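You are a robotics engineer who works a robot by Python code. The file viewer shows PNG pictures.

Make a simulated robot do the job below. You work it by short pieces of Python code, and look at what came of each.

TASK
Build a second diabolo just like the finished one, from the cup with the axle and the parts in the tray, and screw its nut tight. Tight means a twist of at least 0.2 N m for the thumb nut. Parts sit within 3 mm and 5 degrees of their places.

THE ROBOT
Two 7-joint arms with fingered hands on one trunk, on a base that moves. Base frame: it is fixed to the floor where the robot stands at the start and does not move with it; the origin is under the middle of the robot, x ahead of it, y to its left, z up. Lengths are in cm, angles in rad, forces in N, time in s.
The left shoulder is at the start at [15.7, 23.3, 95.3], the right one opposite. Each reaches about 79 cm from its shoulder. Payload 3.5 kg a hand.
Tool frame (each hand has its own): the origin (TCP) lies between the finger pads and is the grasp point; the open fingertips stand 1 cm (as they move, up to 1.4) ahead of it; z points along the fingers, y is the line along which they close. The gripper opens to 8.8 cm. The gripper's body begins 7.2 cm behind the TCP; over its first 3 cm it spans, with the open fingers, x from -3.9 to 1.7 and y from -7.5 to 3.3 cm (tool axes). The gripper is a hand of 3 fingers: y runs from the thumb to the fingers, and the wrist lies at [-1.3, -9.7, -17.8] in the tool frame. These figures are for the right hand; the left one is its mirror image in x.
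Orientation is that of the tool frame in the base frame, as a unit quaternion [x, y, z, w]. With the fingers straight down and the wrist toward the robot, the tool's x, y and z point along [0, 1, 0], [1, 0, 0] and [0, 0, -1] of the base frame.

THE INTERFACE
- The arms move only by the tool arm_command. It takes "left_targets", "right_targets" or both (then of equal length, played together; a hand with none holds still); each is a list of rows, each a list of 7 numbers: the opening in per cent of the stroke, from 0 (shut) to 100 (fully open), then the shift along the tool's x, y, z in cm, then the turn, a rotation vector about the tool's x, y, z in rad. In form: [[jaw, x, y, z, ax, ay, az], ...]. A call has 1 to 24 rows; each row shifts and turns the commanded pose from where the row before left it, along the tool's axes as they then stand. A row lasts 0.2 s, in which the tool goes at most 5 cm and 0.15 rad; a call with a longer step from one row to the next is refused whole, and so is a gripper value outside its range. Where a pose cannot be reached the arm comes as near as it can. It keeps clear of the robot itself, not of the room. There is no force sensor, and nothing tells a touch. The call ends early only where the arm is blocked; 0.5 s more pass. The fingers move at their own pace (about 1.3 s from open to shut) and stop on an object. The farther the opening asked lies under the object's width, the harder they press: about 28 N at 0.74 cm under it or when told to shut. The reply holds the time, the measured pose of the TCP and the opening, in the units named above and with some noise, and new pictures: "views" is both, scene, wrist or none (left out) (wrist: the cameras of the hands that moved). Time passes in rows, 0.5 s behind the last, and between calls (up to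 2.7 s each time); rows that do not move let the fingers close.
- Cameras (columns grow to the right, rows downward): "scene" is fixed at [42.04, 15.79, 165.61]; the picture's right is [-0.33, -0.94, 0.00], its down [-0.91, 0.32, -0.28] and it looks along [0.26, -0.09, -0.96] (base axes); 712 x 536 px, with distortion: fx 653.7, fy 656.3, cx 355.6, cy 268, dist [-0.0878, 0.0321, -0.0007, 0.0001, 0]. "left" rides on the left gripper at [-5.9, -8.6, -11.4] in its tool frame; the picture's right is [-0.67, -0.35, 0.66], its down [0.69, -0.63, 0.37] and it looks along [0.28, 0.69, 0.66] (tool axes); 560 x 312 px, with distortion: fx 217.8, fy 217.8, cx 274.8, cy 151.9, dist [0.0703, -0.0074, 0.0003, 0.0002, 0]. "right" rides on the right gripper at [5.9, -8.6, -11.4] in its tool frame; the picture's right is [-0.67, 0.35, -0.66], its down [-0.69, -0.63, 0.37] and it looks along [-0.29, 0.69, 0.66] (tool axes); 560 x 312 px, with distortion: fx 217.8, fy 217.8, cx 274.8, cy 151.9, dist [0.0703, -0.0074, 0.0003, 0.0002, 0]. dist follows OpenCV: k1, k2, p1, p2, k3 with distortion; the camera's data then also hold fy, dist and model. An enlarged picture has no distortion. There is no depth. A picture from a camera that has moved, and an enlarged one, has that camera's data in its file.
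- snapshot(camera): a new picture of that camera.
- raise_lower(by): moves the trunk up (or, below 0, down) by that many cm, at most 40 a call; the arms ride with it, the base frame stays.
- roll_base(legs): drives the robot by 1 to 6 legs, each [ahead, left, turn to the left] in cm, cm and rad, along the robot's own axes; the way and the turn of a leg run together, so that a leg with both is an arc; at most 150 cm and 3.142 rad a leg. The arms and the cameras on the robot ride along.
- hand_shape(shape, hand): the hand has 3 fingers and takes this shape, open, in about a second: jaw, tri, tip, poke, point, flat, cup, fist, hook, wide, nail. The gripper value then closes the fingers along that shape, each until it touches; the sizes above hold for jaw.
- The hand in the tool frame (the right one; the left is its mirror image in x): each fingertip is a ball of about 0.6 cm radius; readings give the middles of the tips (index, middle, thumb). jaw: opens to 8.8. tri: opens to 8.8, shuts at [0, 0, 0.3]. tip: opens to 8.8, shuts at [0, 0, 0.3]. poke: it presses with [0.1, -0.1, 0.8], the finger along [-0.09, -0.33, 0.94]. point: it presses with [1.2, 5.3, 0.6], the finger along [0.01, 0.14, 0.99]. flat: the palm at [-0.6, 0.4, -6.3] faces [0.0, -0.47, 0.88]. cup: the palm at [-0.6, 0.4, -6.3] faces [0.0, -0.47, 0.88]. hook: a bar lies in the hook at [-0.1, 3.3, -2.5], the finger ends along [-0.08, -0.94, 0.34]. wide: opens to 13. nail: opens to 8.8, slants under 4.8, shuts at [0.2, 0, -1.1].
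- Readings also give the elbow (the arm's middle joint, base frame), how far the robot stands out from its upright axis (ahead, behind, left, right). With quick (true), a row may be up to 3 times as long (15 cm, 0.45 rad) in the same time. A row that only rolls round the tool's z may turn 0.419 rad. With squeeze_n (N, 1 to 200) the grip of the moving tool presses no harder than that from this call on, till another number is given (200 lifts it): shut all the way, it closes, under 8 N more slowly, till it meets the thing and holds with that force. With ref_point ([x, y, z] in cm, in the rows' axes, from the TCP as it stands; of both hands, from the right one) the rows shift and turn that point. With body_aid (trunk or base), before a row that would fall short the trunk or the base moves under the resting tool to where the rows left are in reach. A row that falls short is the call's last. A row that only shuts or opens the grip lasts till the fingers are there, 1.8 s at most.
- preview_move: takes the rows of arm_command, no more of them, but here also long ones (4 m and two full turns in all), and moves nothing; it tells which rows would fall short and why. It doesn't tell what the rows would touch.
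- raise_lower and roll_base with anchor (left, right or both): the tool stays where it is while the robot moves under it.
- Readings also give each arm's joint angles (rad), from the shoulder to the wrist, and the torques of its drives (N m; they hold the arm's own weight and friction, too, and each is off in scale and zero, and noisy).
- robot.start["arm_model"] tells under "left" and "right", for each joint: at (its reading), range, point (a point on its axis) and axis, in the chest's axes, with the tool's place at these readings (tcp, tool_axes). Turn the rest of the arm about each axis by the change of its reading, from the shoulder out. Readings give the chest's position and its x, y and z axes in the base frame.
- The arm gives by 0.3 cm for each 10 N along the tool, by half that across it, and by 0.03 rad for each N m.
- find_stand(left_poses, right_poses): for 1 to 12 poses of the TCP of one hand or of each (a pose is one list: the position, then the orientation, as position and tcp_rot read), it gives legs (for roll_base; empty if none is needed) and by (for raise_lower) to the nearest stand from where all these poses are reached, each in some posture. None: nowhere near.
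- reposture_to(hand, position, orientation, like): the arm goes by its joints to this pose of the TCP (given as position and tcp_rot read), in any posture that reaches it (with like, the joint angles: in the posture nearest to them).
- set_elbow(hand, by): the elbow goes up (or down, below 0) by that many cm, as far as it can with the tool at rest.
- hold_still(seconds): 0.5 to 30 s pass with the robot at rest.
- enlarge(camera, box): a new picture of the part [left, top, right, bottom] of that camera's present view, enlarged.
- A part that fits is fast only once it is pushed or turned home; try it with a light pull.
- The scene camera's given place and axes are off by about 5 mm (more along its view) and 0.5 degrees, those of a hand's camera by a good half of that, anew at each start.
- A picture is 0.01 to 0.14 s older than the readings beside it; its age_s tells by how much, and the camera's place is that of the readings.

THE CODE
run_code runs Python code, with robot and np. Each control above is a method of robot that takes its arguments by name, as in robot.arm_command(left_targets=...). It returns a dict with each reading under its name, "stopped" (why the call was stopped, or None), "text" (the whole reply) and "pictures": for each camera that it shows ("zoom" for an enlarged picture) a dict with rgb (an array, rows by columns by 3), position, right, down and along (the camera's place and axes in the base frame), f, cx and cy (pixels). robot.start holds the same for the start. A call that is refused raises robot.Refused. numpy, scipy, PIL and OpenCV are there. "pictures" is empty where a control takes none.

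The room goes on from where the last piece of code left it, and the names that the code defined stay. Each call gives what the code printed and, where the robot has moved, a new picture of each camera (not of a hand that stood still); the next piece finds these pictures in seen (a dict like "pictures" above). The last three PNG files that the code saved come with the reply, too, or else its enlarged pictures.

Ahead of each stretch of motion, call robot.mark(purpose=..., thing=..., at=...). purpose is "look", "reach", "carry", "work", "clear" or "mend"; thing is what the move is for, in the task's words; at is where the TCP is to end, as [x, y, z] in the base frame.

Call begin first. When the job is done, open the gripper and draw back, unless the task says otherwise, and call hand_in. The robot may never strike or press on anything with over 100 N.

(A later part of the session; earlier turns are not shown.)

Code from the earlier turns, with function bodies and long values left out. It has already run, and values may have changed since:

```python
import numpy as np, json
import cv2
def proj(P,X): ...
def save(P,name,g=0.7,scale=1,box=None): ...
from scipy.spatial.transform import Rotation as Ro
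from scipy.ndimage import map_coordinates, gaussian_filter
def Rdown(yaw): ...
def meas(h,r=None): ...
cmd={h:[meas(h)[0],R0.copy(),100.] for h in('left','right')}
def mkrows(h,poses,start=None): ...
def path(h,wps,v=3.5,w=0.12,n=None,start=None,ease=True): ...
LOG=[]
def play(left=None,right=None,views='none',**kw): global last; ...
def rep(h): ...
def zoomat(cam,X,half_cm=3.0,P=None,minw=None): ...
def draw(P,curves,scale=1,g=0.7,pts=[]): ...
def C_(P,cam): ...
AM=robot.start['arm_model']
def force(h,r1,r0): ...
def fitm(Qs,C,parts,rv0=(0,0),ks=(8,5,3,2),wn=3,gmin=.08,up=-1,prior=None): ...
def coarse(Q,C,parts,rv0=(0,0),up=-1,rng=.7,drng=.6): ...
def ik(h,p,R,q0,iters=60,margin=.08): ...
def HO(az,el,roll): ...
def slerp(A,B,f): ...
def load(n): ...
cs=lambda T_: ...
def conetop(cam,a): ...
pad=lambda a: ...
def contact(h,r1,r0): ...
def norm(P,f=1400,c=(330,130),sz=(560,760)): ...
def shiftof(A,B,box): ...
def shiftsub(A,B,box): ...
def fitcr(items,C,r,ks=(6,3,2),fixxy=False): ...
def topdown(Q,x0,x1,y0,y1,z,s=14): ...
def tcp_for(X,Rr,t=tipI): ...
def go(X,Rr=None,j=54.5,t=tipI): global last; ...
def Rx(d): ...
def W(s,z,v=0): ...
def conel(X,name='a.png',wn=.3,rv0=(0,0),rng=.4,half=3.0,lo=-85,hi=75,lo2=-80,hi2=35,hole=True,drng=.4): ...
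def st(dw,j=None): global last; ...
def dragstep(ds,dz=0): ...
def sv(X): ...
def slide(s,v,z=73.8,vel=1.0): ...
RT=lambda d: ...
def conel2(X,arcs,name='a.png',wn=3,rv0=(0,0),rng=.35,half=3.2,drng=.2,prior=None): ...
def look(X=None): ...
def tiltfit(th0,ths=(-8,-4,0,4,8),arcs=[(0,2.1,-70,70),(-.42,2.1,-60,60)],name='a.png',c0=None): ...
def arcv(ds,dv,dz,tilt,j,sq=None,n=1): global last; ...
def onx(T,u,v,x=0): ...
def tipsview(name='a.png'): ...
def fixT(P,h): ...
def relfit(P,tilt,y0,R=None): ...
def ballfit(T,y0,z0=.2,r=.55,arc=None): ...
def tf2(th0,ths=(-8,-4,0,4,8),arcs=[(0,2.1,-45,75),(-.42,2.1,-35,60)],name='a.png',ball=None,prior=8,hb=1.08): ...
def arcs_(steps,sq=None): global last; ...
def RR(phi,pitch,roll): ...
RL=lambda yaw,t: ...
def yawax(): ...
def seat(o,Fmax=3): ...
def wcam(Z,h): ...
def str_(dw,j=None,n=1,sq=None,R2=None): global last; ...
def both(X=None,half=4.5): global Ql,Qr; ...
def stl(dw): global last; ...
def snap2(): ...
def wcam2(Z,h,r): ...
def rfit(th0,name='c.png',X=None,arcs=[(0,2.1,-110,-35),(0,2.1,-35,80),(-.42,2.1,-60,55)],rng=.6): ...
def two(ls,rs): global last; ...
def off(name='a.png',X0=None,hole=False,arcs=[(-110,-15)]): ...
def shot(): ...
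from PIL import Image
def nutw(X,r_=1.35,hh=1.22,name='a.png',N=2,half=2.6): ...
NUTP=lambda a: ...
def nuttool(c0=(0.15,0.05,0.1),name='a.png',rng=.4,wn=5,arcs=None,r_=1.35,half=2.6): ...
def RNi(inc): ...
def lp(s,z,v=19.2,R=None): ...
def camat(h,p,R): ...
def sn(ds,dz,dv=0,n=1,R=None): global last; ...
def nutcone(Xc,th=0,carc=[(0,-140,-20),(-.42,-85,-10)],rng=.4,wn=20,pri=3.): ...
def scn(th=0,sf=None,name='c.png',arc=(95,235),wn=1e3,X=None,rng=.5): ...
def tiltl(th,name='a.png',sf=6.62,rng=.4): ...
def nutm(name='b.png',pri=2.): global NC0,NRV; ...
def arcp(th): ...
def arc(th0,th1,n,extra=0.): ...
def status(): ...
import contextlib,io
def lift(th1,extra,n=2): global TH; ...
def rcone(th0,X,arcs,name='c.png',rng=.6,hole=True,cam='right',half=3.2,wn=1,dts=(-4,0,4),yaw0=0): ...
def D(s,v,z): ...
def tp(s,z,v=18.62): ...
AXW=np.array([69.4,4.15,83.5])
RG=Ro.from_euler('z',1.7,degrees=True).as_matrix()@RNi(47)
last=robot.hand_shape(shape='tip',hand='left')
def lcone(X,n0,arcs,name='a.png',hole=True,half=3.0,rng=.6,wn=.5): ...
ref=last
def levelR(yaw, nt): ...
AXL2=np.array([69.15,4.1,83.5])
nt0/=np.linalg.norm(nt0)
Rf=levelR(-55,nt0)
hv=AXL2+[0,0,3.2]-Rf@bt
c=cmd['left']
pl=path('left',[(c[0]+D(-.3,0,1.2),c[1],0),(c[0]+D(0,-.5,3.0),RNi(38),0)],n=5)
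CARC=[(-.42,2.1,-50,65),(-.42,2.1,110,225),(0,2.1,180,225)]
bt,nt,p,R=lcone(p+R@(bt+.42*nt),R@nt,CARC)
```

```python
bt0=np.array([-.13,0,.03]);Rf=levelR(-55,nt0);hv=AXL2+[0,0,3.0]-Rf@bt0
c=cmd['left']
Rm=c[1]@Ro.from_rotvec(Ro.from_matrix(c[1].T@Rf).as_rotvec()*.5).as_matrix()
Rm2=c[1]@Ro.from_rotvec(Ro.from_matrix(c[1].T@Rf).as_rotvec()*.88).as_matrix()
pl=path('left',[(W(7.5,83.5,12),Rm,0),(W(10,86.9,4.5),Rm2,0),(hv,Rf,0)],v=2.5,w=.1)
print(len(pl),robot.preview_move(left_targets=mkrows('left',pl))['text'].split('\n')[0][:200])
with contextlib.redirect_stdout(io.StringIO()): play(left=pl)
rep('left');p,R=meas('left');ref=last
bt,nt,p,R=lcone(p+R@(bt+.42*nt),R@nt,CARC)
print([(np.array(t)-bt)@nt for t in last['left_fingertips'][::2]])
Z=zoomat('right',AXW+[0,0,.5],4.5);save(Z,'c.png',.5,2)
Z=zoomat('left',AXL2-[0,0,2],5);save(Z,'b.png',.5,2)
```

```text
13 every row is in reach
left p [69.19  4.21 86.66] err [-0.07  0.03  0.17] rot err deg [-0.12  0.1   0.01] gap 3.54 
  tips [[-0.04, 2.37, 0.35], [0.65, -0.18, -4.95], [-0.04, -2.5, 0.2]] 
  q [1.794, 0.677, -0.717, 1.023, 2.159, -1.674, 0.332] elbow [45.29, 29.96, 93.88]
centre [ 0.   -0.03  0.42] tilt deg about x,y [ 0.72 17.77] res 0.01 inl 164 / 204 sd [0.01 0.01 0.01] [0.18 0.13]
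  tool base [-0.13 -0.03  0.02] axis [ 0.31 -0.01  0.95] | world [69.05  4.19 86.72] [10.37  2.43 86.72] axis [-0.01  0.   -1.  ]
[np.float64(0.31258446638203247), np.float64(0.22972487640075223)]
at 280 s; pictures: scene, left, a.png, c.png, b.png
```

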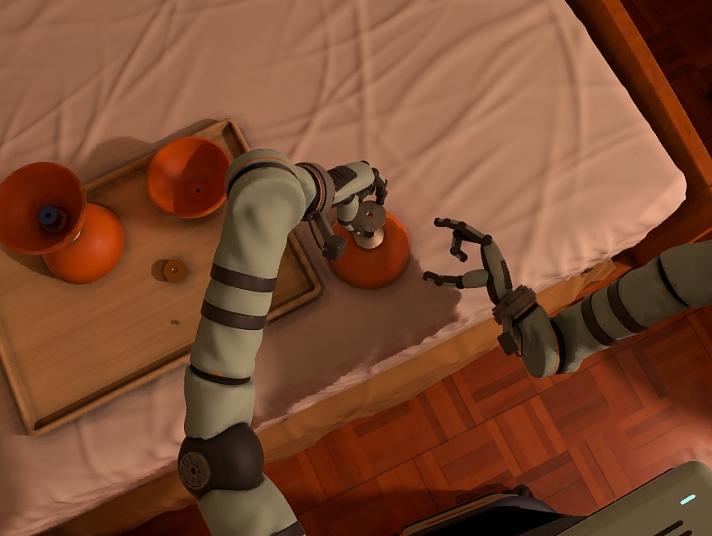

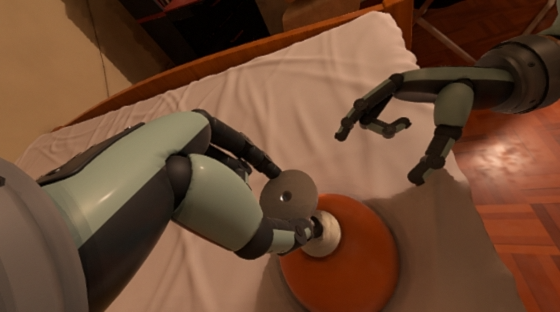

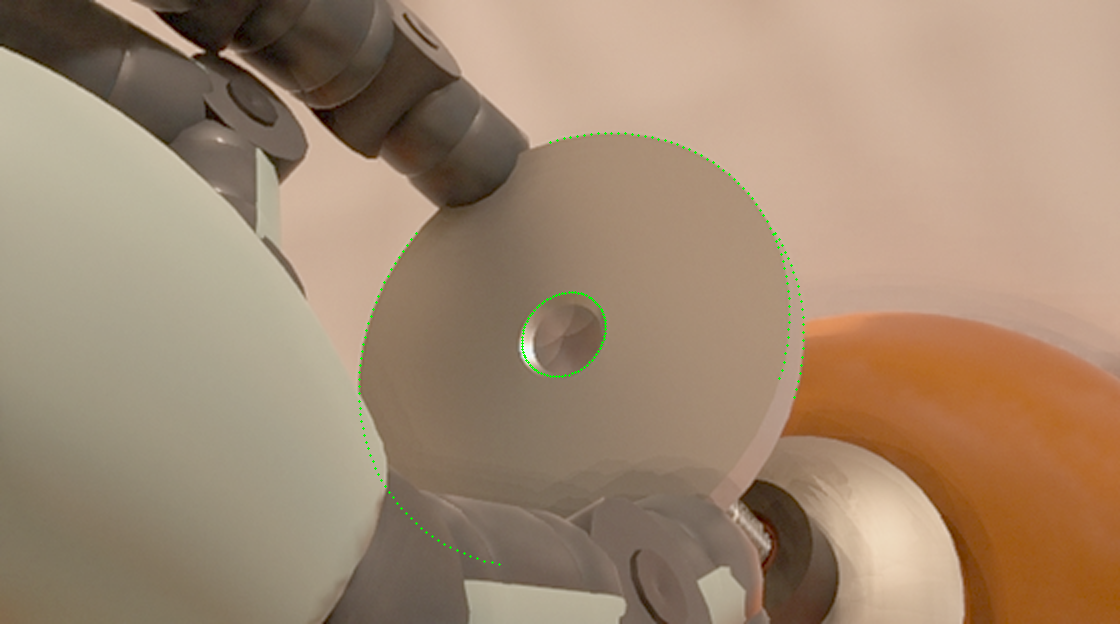

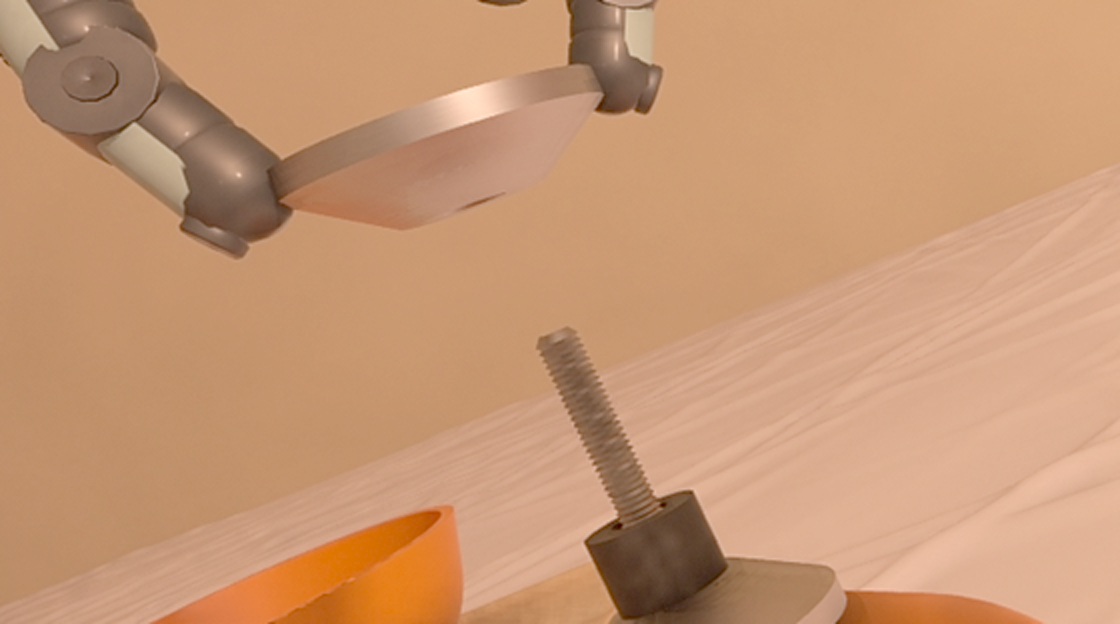

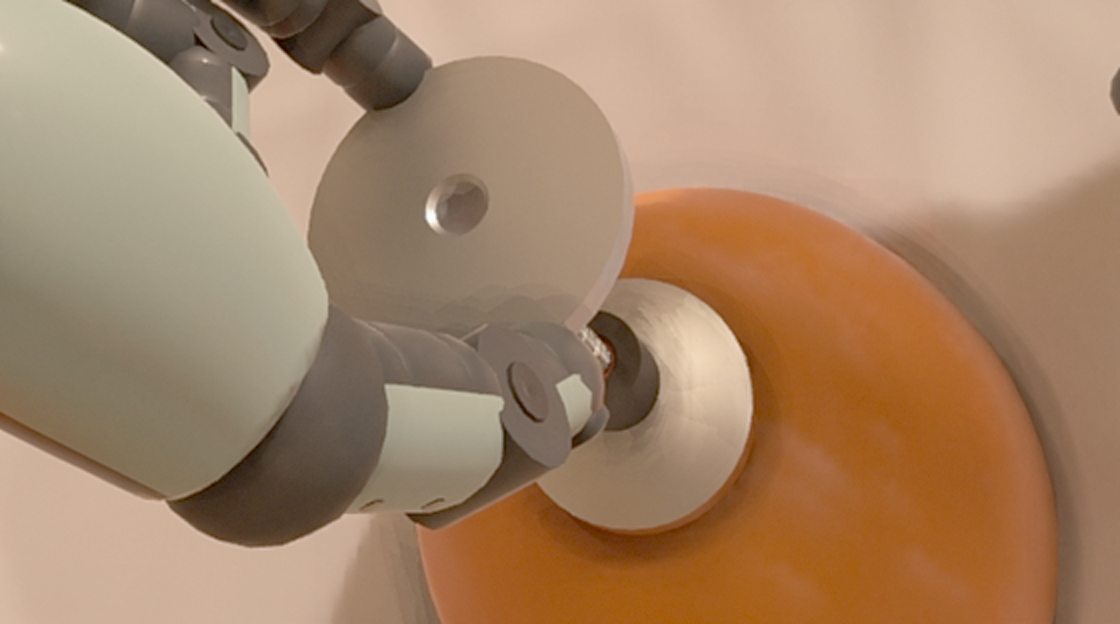

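```python
from scipy.ndimage import map_coordinates
def latdir(Q,X):
    d=np.array(X)-Q['position'];d[2]=0;d/=np.linalg.norm(d);return np.array([-d[1],d[0],0]),d
def strip(Q,X,zs,half=1.0,step=.01):
    l,d=latdir(Q,X);t=np.arange(-half,half+1e-6,step)
    P=np.array([[np.r_[(X+l*a)[:2],z] for a in t] for z in zs]).reshape(-1,3);uv=proj(Q,P)
    im=np.stack([map_coordinates(Q['rgb'][...,k].astype(float),[uv[:,1],uv[:,0]],order=1) for k in range(3)],-1).reshape(len(zs),len(t),3)
    return im,t,l
def axle_lat(Q,X,z0,z1,r=.29):
    im,t,l=strip(Q,X,np.linspace(z0,z1,40));g=np.linalg.norm(np.gradient(gaussian_filter(im,(3,2,0)),axis=1),axis=-1).mean(0)
    k=int(round(r/.01));sc=g[:-2*k]+g[2*k:];i=np.argmax(sc);return t[i+k],l
def rect(Q,X,z0,z1,half,name,px=100,marks=()):
    zs=np.arange(z1,z0,-1/px);im,t,l=strip(Q,X,zs,half,1/px);im=(255*(im[:,::-1]/255)**.55).astype(np.uint8).copy()
    cv2.line(im,(len(t)//2,0),(len(t)//2,len(zs)),(0,255,255),1)
    for z in range(int(np.ceil(z0)),int(z1)+1): cv2.line(im,(0,int((z1-z)*px)),(25,int((z1-z)*px)),(0,255,0),1);cv2.putText(im,str(z),(28,int((z1-z)*px)+4),0,.45,(0,255,0))
    Image.fromarray(im).save(name)
def right_off(zc):
    Z=zoomat('right',np.r_[AXR[:2],(zc+82.5)/2],3.6);Q,_,_=wcam(Z,'right')
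    a,l=axle_lat(Q,AXR,82.0,83.2);A=AXR+l*a
    d=Q['position']-A;az=np.degrees(np.arctan2(d[1],d[0]))
    parts=[(0,0,2.1,az-70,az+70,1),(0,.42,2.1,az-70,az+70,1),(0,-.78,.85,az+90,az+270,1)]
    X=np.r_[A[:2],zc-.42];c=coarse(Q,X,parts,up=1,rng=.6,drng=0)
    s=io.StringIO()
    with contextlib.redirect_stdout(s): x,n,cv_=fitm([Q],c,parts,ks=(4,3,2,2),up=1,wn=3,prior=np.abs(latdir(Q,A)[1])*3)
    rect(Q,A,80,87.5,2.8,'c.png');save(draw(Q,cv_[0],2,.5),'b.png',1)
    return A,l,x,n,Q
AXR=np.array([69.3,4.1,83.5])
A,l,x,n,Q=right_off(86.7);print(A,l,x,n,'lat',(x[:3]-.78*n-A)@l)
# left camera: lower cone and spacer
Z=zoomat('left',AXL2-[0,0,4],3.5);Ql,p,R=wcam(Z,'left');X=AXL2-[0,0,4.85];d=Ql['position']-X;az=np.degrees(np.arctan2(d[1],d[0]))
parts=[(0,0,2.1,az-30,az+140,1),(0,2.0,.85,az+10,az+130,1)]
c=coarse(Ql,X,parts[:1],up=1,rng=.6,drng=0);xl,n_,cv_=fitm([Ql],c,parts[:1],ks=(4,3,2,2),up=1,wn=1e3);save(draw(Ql,cv_[0],2,.5),'a.png',1)
ll,dl=latdir(Ql,xl[:3]);hole=p+R@(bt+1.2*nt);print('hole',hole,'axle',xl[:3],'lat left',(hole-xl[:3])@ll,ll,'along',(hole-xl[:3])@dl)
```

```text
[69.37  3.98 83.5 ] [-0.47  0.88  0.  ] [69.01  4.07 86.15 -0.01  0.03] [0.03 0.01 1.  ] lat 0.2561628955026928
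centre [69.2   4.17 78.72] tilt deg about x,y [ 0. -0.] res 0.01 inl 89 / 89 sd [0.01 0.01 0.03] [0.03 0.03]
hole [69.03  4.19 85.52] axle [69.2   4.17 78.72] lat left -0.08808718066816287 [0.65 0.76 0.  ] along -0.1420926606677101
at 280 s; pictures: c.png, b.png, a.png
```

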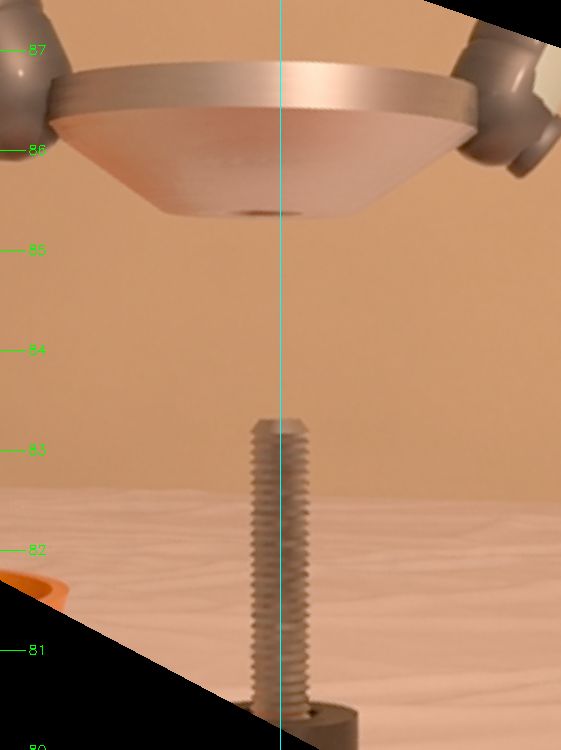

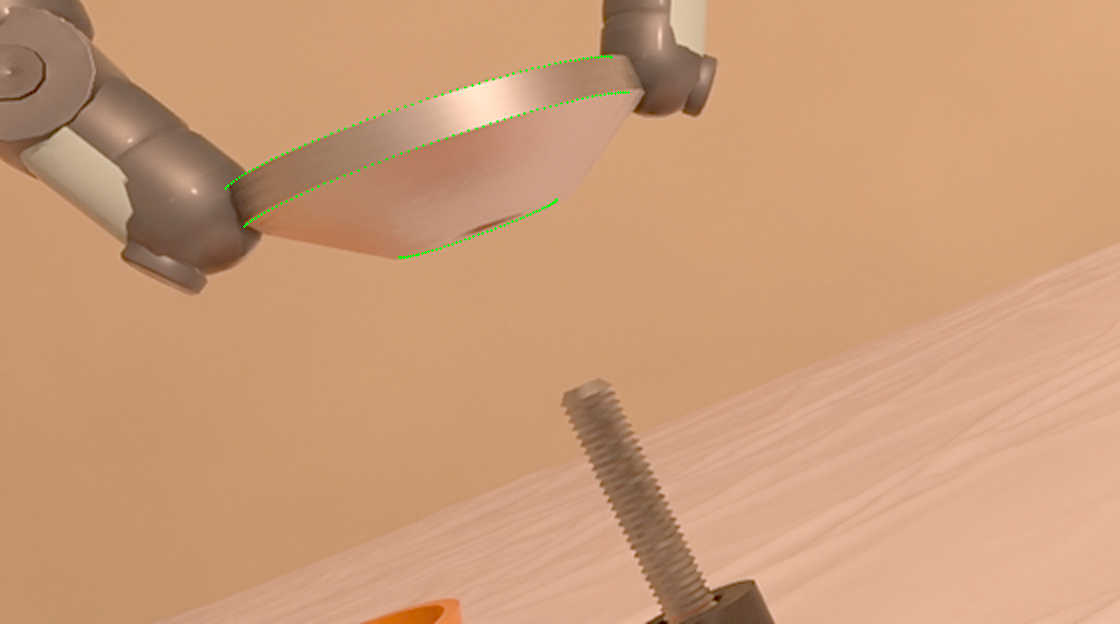

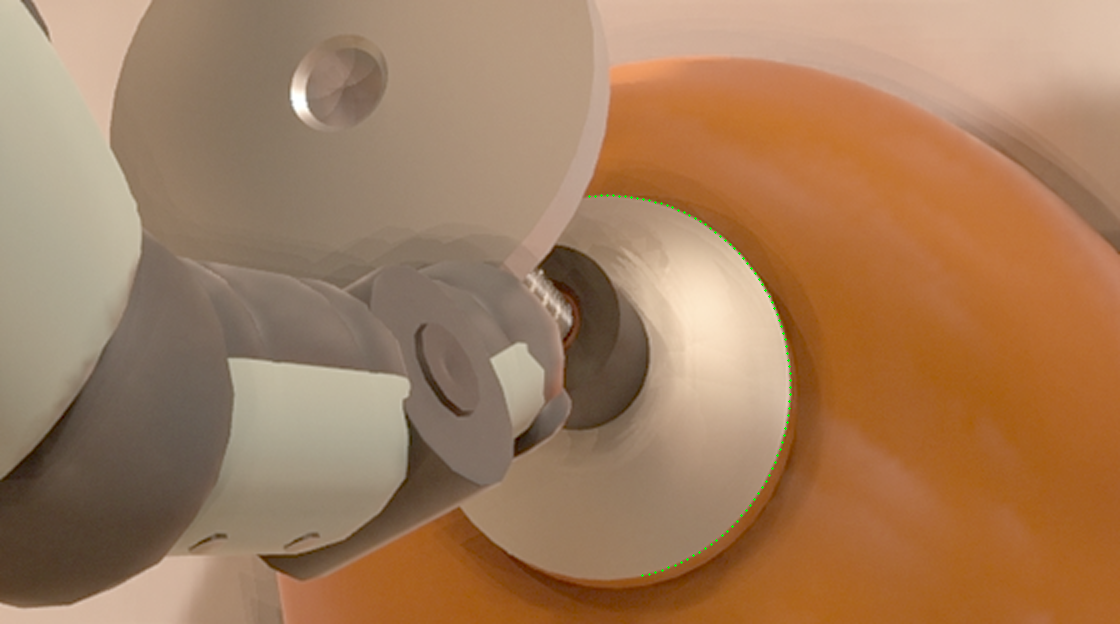

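```python
c=cmd['left']
with contextlib.redirect_stdout(io.StringIO()): play(left=path('left',[(c[0]+[.2,-.055,-1.65],c[1],0)],n=4))
rep('left');ref=last
def left_off():
    global bt,nt
    p,R=meas('left')
    with contextlib.redirect_stdout(io.StringIO()):
        bt,nt,p,R=lcone(p+R@(bt+.42*nt),R@nt,CARC,name='d.png')
        Z=zoomat('left',AXL2-[0,0,4],3.5);Ql,p,R=wcam(Z,'left');X=AXL2-[0,0,4.85];d=Ql['position']-X;az=np.degrees(np.arctan2(d[1],d[0]))
        parts=[(0,0,2.1,az-5,az+110,1)]
        c=coarse(Ql,X,parts,up=1,rng=.5,drng=0);xl,n_,cv_=fitm([Ql],c,parts,ks=(4,3,2,2),up=1,wn=1e3,prior=np.array([0,0,5.]));save(draw(Ql,cv_[0],2,.5),'a.png',1)
    ll,dl=latdir(Ql,xl[:3]);hole=p+R@(bt+1.2*nt);print('in hand',bt,nt,'hole',hole,'axle',xl[:3],'lat left',(hole-xl[:3])@ll,ll,'along',(hole-xl[:3])@dl)
left_off()
A,l,x,n,Q=right_off(85.0);print(A,l,x,n,'lat',(x[:3]-.78*n-A)@l)
rect(Q,A,82.3,85.6,2.3,'c.png',px=200)
```

```text
left p [69.24  4.17 85.03] err [-0.22  0.05  0.19] rot err deg [-0.12  0.1   0.01] gap 3.54 
  tips [[-0.04, 2.37, 0.35], [0.65, -0.18, -4.95], [-0.04, -2.5, 0.2]] 
  q [1.763, 0.67, -0.717, 1.031, 2.135, -1.648, 0.309] elbow [45.37, 29.61, 92.92]
in hand [-0.14 -0.05 -0.01] [ 0.3  -0.01  0.95] hole [69.14  4.1  83.84] axle [69.21  4.07 78.63] lat left -0.021299800092112877 [0.66 0.75 0.  ] along -0.07131798022302514
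[69.37  3.97 83.5 ] [-0.47  0.88  0.  ] [69.11  3.95 84.46 -0.01  0.04] [0.04 0.01 1.  ] lat 0.11529317288668509
at 281 s; pictures: scene, left, a.png, b.png, c.png
```

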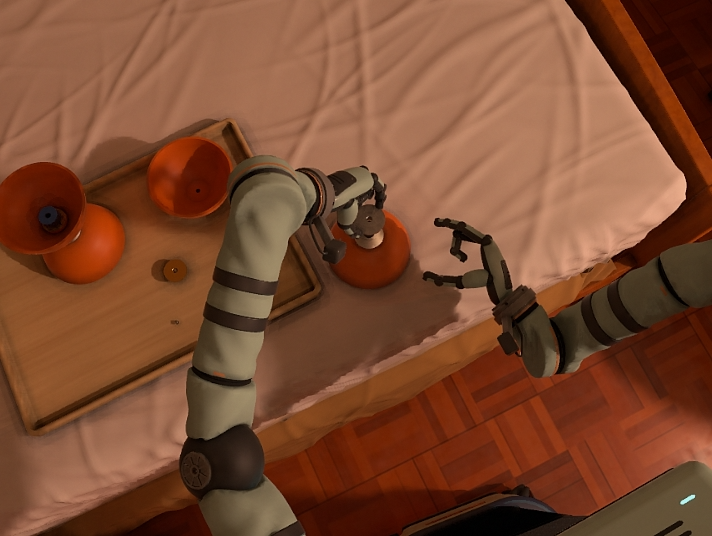

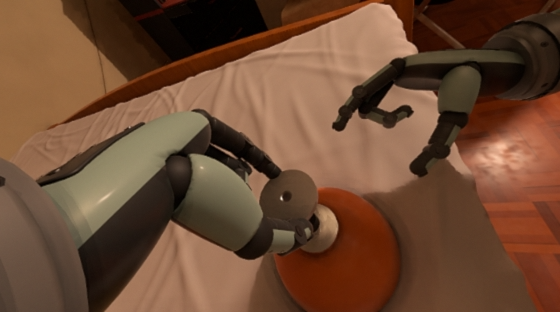

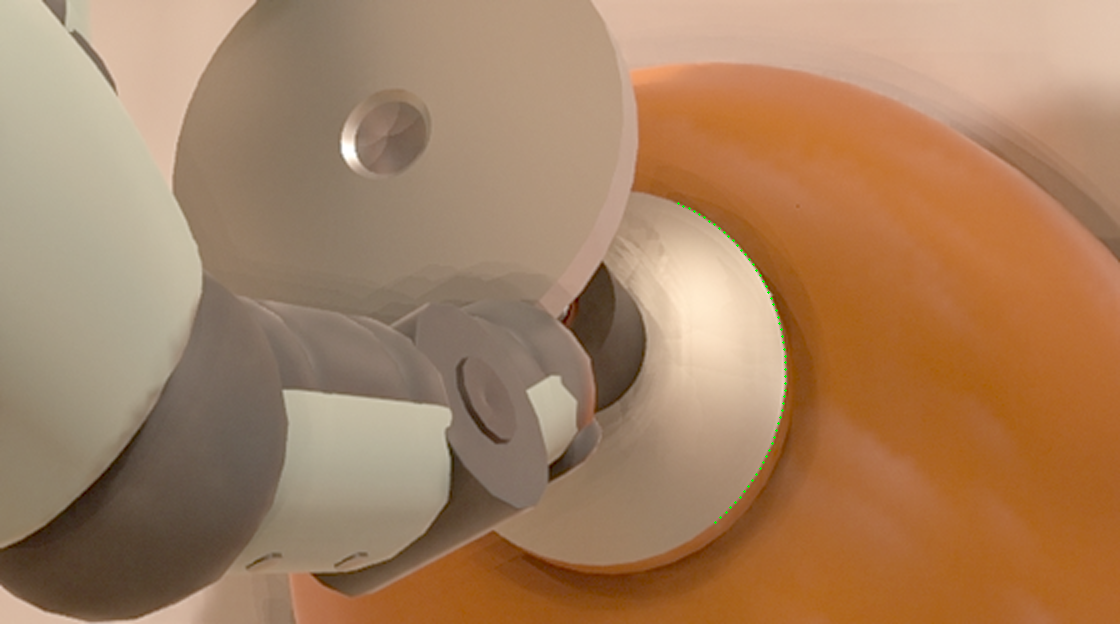

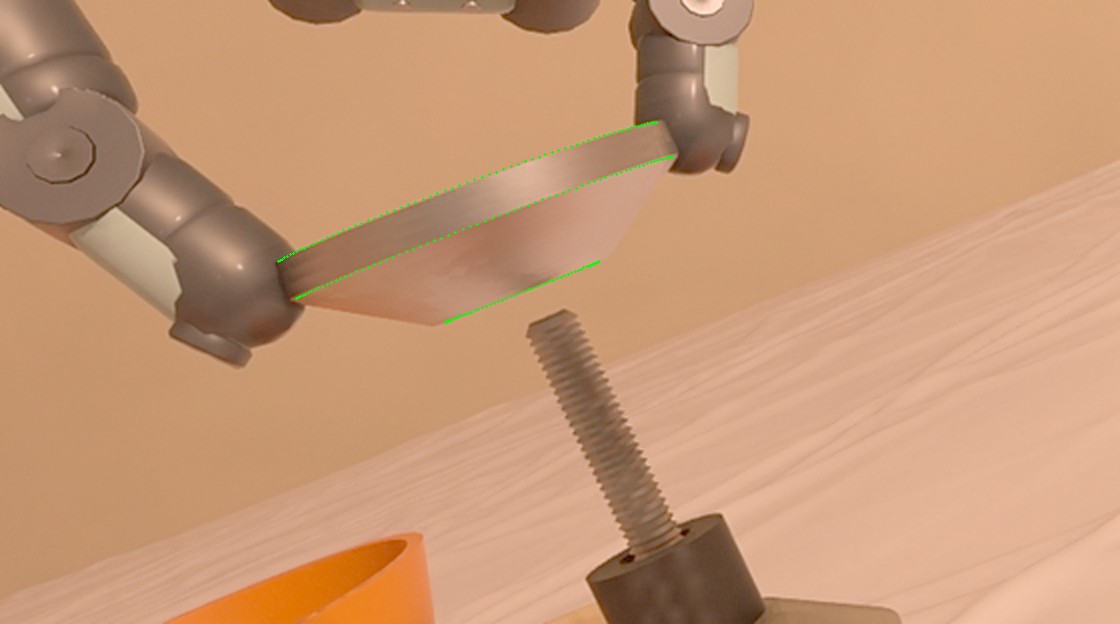

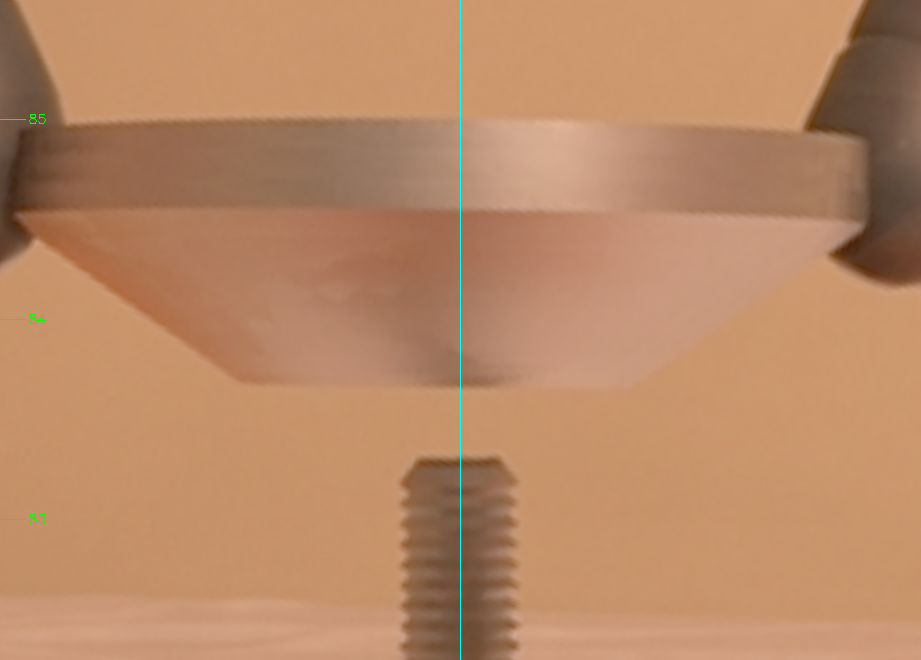

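```python
c=cmd['left'];d=np.array([.11,-.07,0])
with contextlib.redirect_stdout(io.StringIO()): play(left=[(c[0]+d+[0,0,-.12],c[1],0),(c[0]+d+[0,0,-.3],c[1],0),(c[0]+d+[0,0,-.5],c[1],0),(c[0]+d+[0,0,-.72],c[1],0)])
rep('left');print(force('left',last,ref)[0])
Z=zoomat('right',np.r_[AXR[:2],83],3.6);Q,_,_=wcam(Z,'right');a,l=axle_lat(Q,AXR,81.2,82.4);A=AXR+l*a;print(A)
rect(Q,A,81.8,85.1,2.5,'c.png',px=180)
```

```text
left p [69.35  4.08 84.49] err [-0.22  0.03  0.37] rot err deg [-0.25  0.06 -0.09] gap 3.6 
  tips [[-0.04, 2.37, 0.35], [0.65, -0.18, -4.95], [-0.04, -2.5, 0.2]] 
  q [1.759, 0.658, -0.717, 1.011, 2.124, -1.639, 0.29] elbow [45.43, 29.15, 92.6]
[-0.93  1.86  3.61]
[69.38  3.96 83.5 ]
at 282 s; pictures: scene, left, c.png
```

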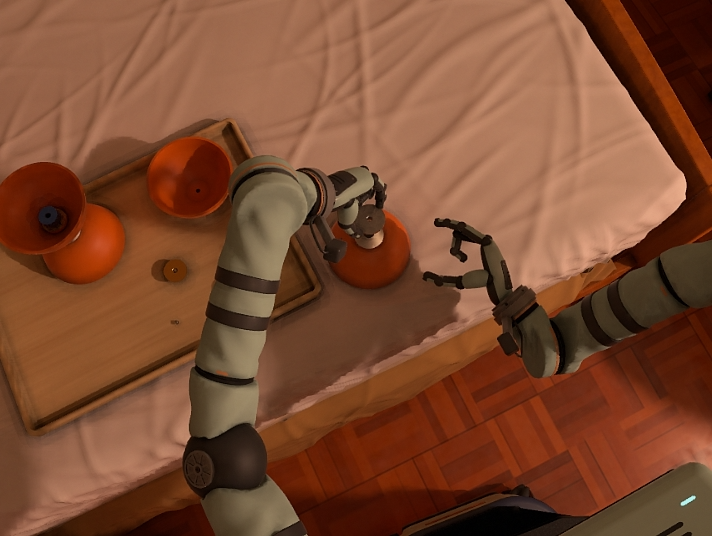

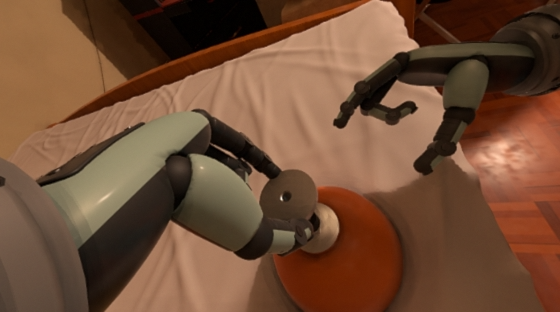

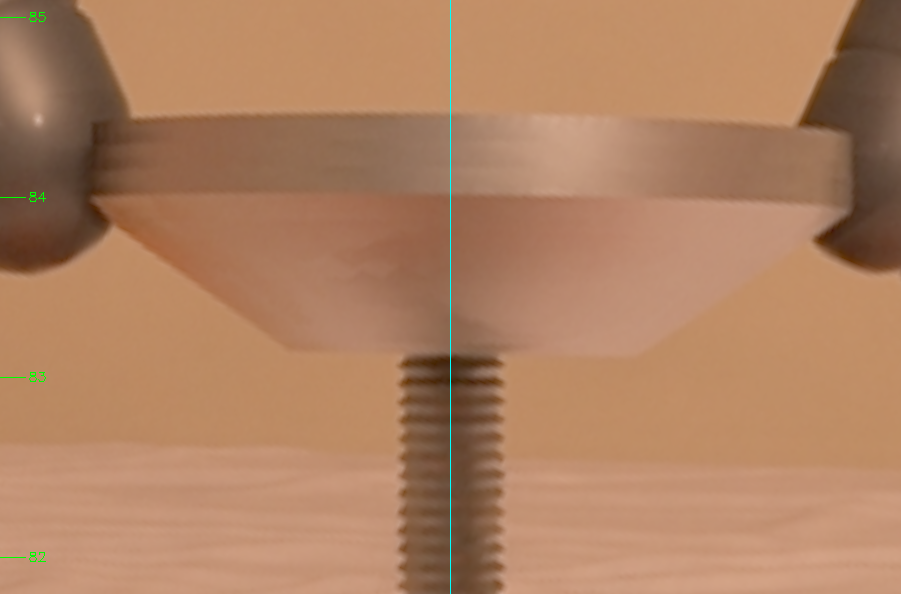

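```python
c=cmd['left'];d=l*.09
with contextlib.redirect_stdout(io.StringIO()): play(left=[(c[0]+d,c[1],0),(c[0]+d+[0,0,-.08],c[1],0),(c[0]+d+[0,0,-.2],c[1],0)])
rep('left');print(force('left',last,ref)[0])
Z=zoomat('right',np.r_[AXR[:2],83],3.6);Q,_,_=wcam(Z,'right');a,l=axle_lat(Q,AXR,81.0,82.2);A=AXR+l*a;print(A)
rect(Q,A,81.8,85.1,2.5,'c.png',px=180)
```

```text
left p [69.61  4.06 84.08] err [ 0.08 -0.07  0.16] rot err deg [-0.25  0.06 -0.09] gap 3.6 
  tips [[-0.04, 2.37, 0.35], [0.65, -0.18, -4.95], [-0.04, -2.5, 0.2]] 
  q [1.754, 0.66, -0.716, 1.014, 2.124, -1.637, 0.288] elbow [45.2, 29.37, 92.41]
[-1.49  1.01  1.45]
[69.37  3.97 83.5 ]
at 283 s; pictures: scene, c.png
```

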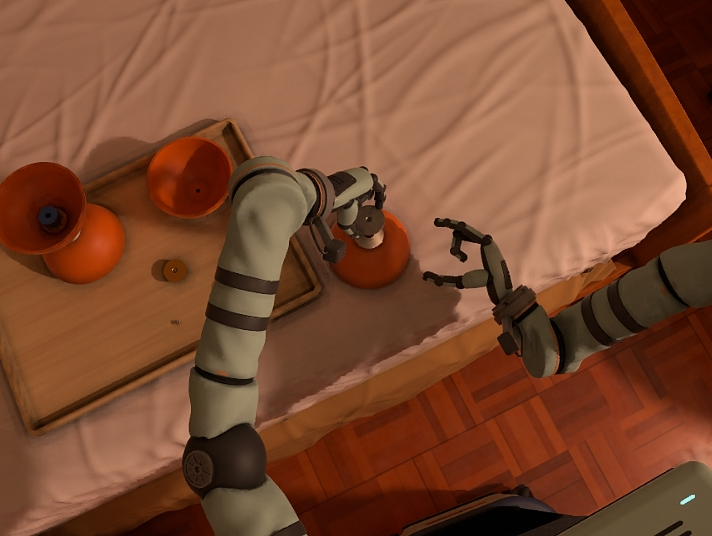

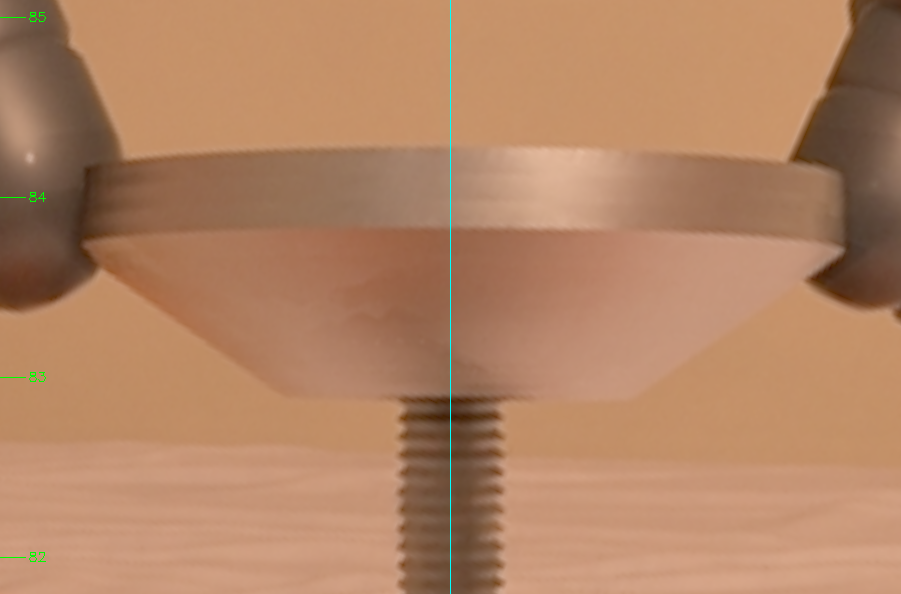

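```python
c=cmd['left']
with contextlib.redirect_stdout(io.StringIO()): play(left=[(c[0]+[-.07,.04,-z],c[1],0) for z in (.15,.45,.85,1.2)])
F=force('left',last,ref)[0];print(meas('left')[0],F)
if F[2]<4:
    c=cmd['left'];d=np.r_[np.clip(F[:2]*.03,-.08,.08),0]
    with contextlib.redirect_stdout(io.StringIO()): play(left=[(c[0]+d+[0,0,-z],c[1],0) for z in (.35,.75,1.05,1.2)])
    F=force('left',last,ref)[0];print(meas('left')[0],F)
Z=zoomat('right',np.r_[AXR[:2],81.3],3.6);Q,_,_=wcam(Z,'right');a,l=axle_lat(Q,AXR,82.4,83.1);A=AXR+l*a;print(A)
rect(Q,A,78,84,3.2,'c.png',px=130)
```

```text
[69.26  4.03 82.75] [-0.09 -0.13  0.33]
[69.45  4.12 81.67] [-1.17  1.06  2.86]
[69.37  3.97 83.5 ]
at 285 s; pictures: scene, left, c.png
```

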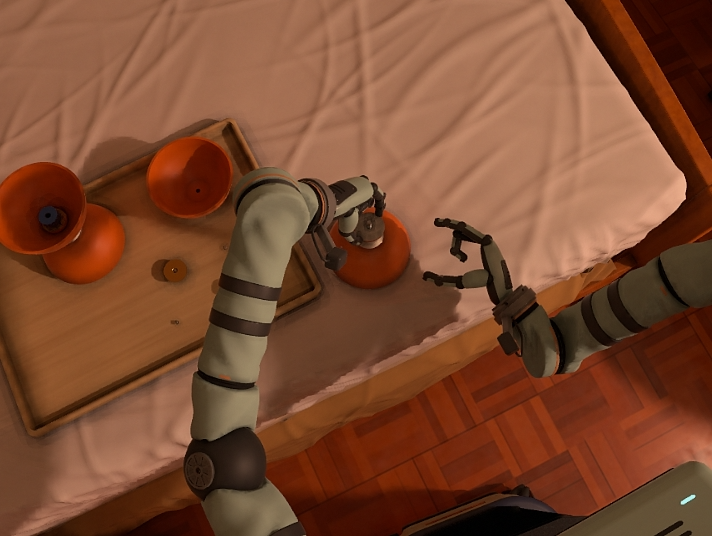

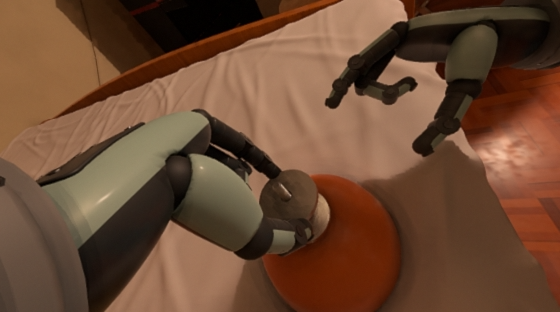

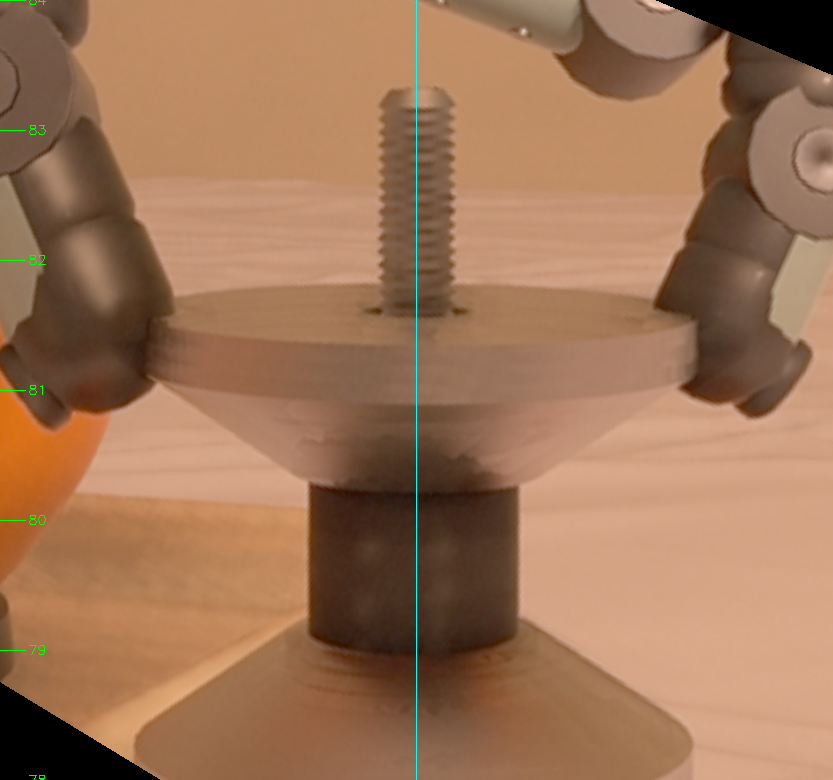

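```python
Zs=zoomat('scene',np.array([86.7,25.4,77]),9);Qs=C_(Zs,'scene')
X=np.array([86.7,25.4,79.1]);parts=[(0,0,6.4,0,360,1),(0,-5.43,.33,0,360,1)]
c_=coarse(Qs,X,parts[:1],up=1,rng=1.0,drng=0);x,n,cv_=fitm([Qs],c_,parts,ks=(5,3,2,2),up=1,wn=30,prior=np.array([0,0,30.]))
CUP=x[:3].copy();save(draw(Qs,cv_[0],1.3,.6),'a.png',1)
Z=zoomat('right',CUP-[0,0,3],8);Q,_,_=wcam(Z,'right');rect(Q,CUP,71.5,81,8,'b.png',px=60)
Z=zoomat('right',np.r_[AXR[:2],76],8);Q,_,_=wcam(Z,'right');rect(Q,A,71.5,82,8,'c.png',px=60)
```

```text
centre [86.55 25.81 78.96] tilt deg about x,y [-0.11 -0.06] res 0.01 inl 526 / 528 sd [0.01 0.   0.02] [0.03 0.03]
at 285 s; pictures: a.png, b.png, c.png
```

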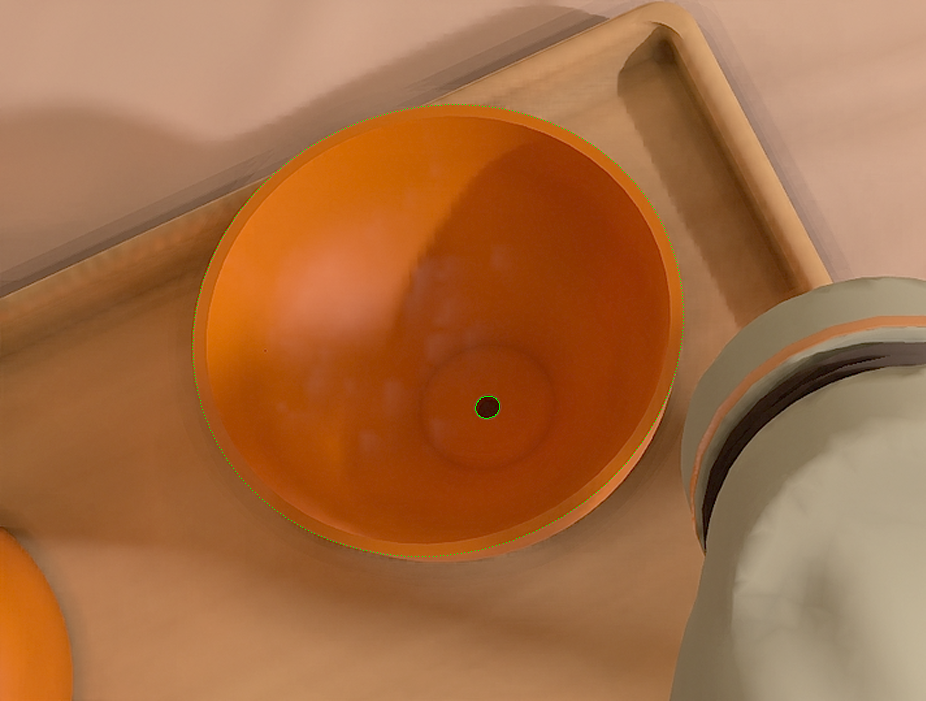

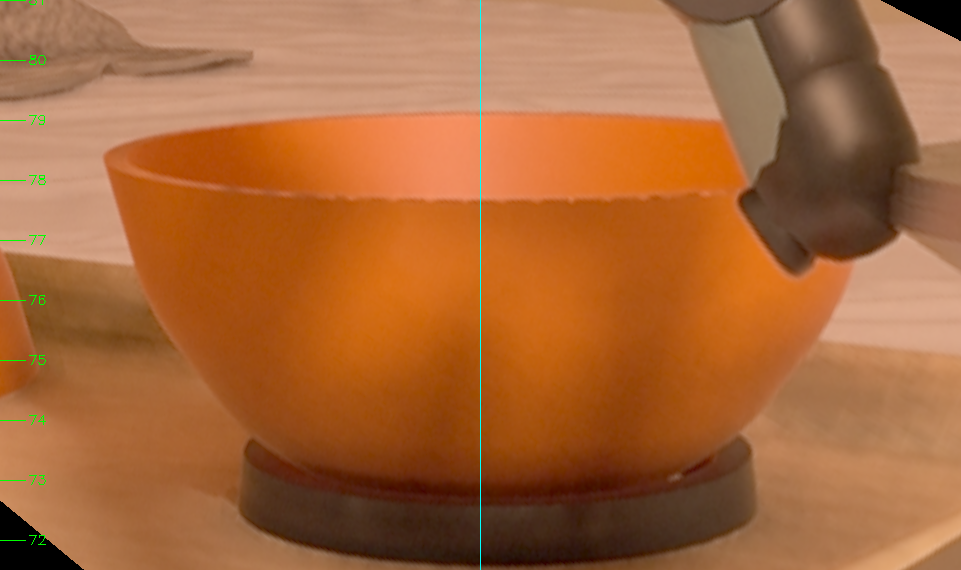

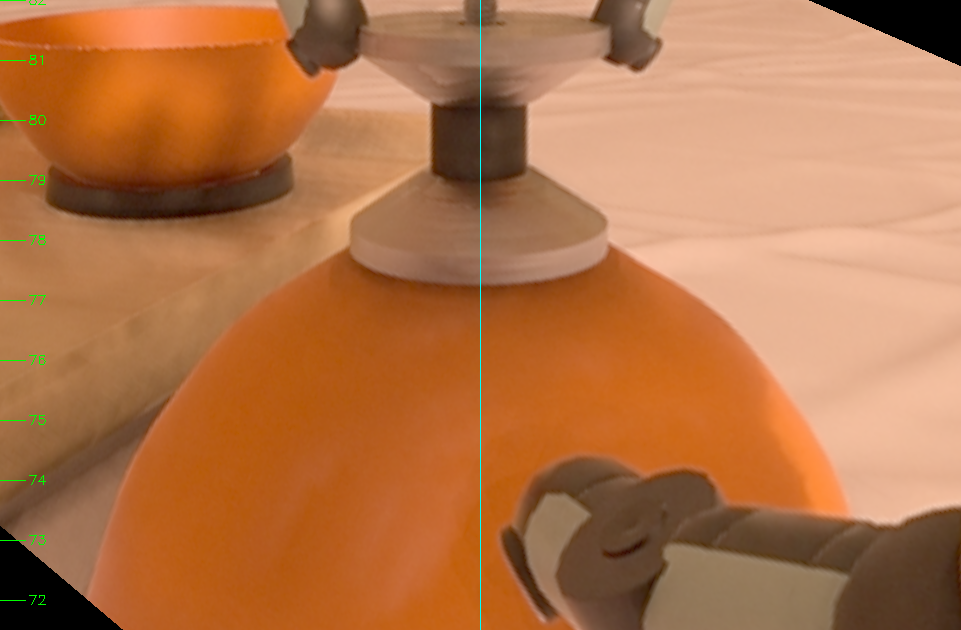

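```python
def cupR(psi,tilt=20):
    h=np.array([np.cos(np.radians(psi)),np.sin(np.radians(psi)),0]);t=np.radians(tilt);up=np.array([0,0,1.])
    z=np.sin(t)*h-np.cos(t)*up;y=np.cos(t)*h+np.sin(t)*up;return np.c_[np.cross(y,z),y,z],h
RC,hC=cupR(-30);CUPL=np.array([86.35,25.8,79.0])
gcup=CUPL-5.68*hC-[0,0,1.9]-RC@[.2,0,.3]
hov=gcup-RC@[0,0,4.6]
c=cmd['left']
Rm=c[1]@Ro.from_rotvec(Ro.from_matrix(c[1].T@RC).as_rotvec()*.55).as_matrix()
pl=[(c[0],c[1],68)]+path('left',[(c[0]+[0,0,3.6],c[1],68),(np.array([74,17,85.5]),Rm,68),(hov,RC,68)],start=(c[0],c[1],68))
print(len(pl),robot.preview_move(left_targets=mkrows('left',pl+[(gcup,RC,40)]))['text'].split('\n')[0][:200])
robot.mark(purpose='clear',thing='second metal cone',at=(c[0]+[0,0,3.6]).tolist())
with contextlib.redirect_stdout(io.StringIO()): play(left=pl[:1],squeeze_n=28)
robot.mark(purpose='reach',thing='upper cup',at=gcup.tolist())
with contextlib.redirect_stdout(io.StringIO()): play(left=pl[1:])
last=robot.hand_shape(shape='jaw',hand='left');LOG.append(last);cmd['left'][2]=100;rep('left')
Z=zoomat('left',CUPL-[0,0,1],8);save(Z,'a.png',.6,2)
Z=zoomat('right',np.r_[AXR[:2],80.7],4);Q,_,_=wcam(Z,'right');a,l=axle_lat(Q,AXR,82.2,83.1);A=AXR+l*a;print(A)
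rect(Q,A,77,84,3.2,'c.png',px=100)
```

```text
12 every row is in reach
left p [79.72 29.17 81.75] err [-0.16 -0.13  0.05] rot err deg [0.09 0.17 0.05] gap 8.38 
  tips [[-0.54, 4.7, 0.27], [0.9, 4.19, 0.44], [-0.04, -4.98, 0.1]] 
  q [1.405, 0.984, -0.445, 1.087, 1.696, -1.087, -0.073] elbow [39.14, 41.15, 88.31]
[69.34  4.02 83.5 ]
at 290 s; pictures: scene, left, a.png, c.png
```

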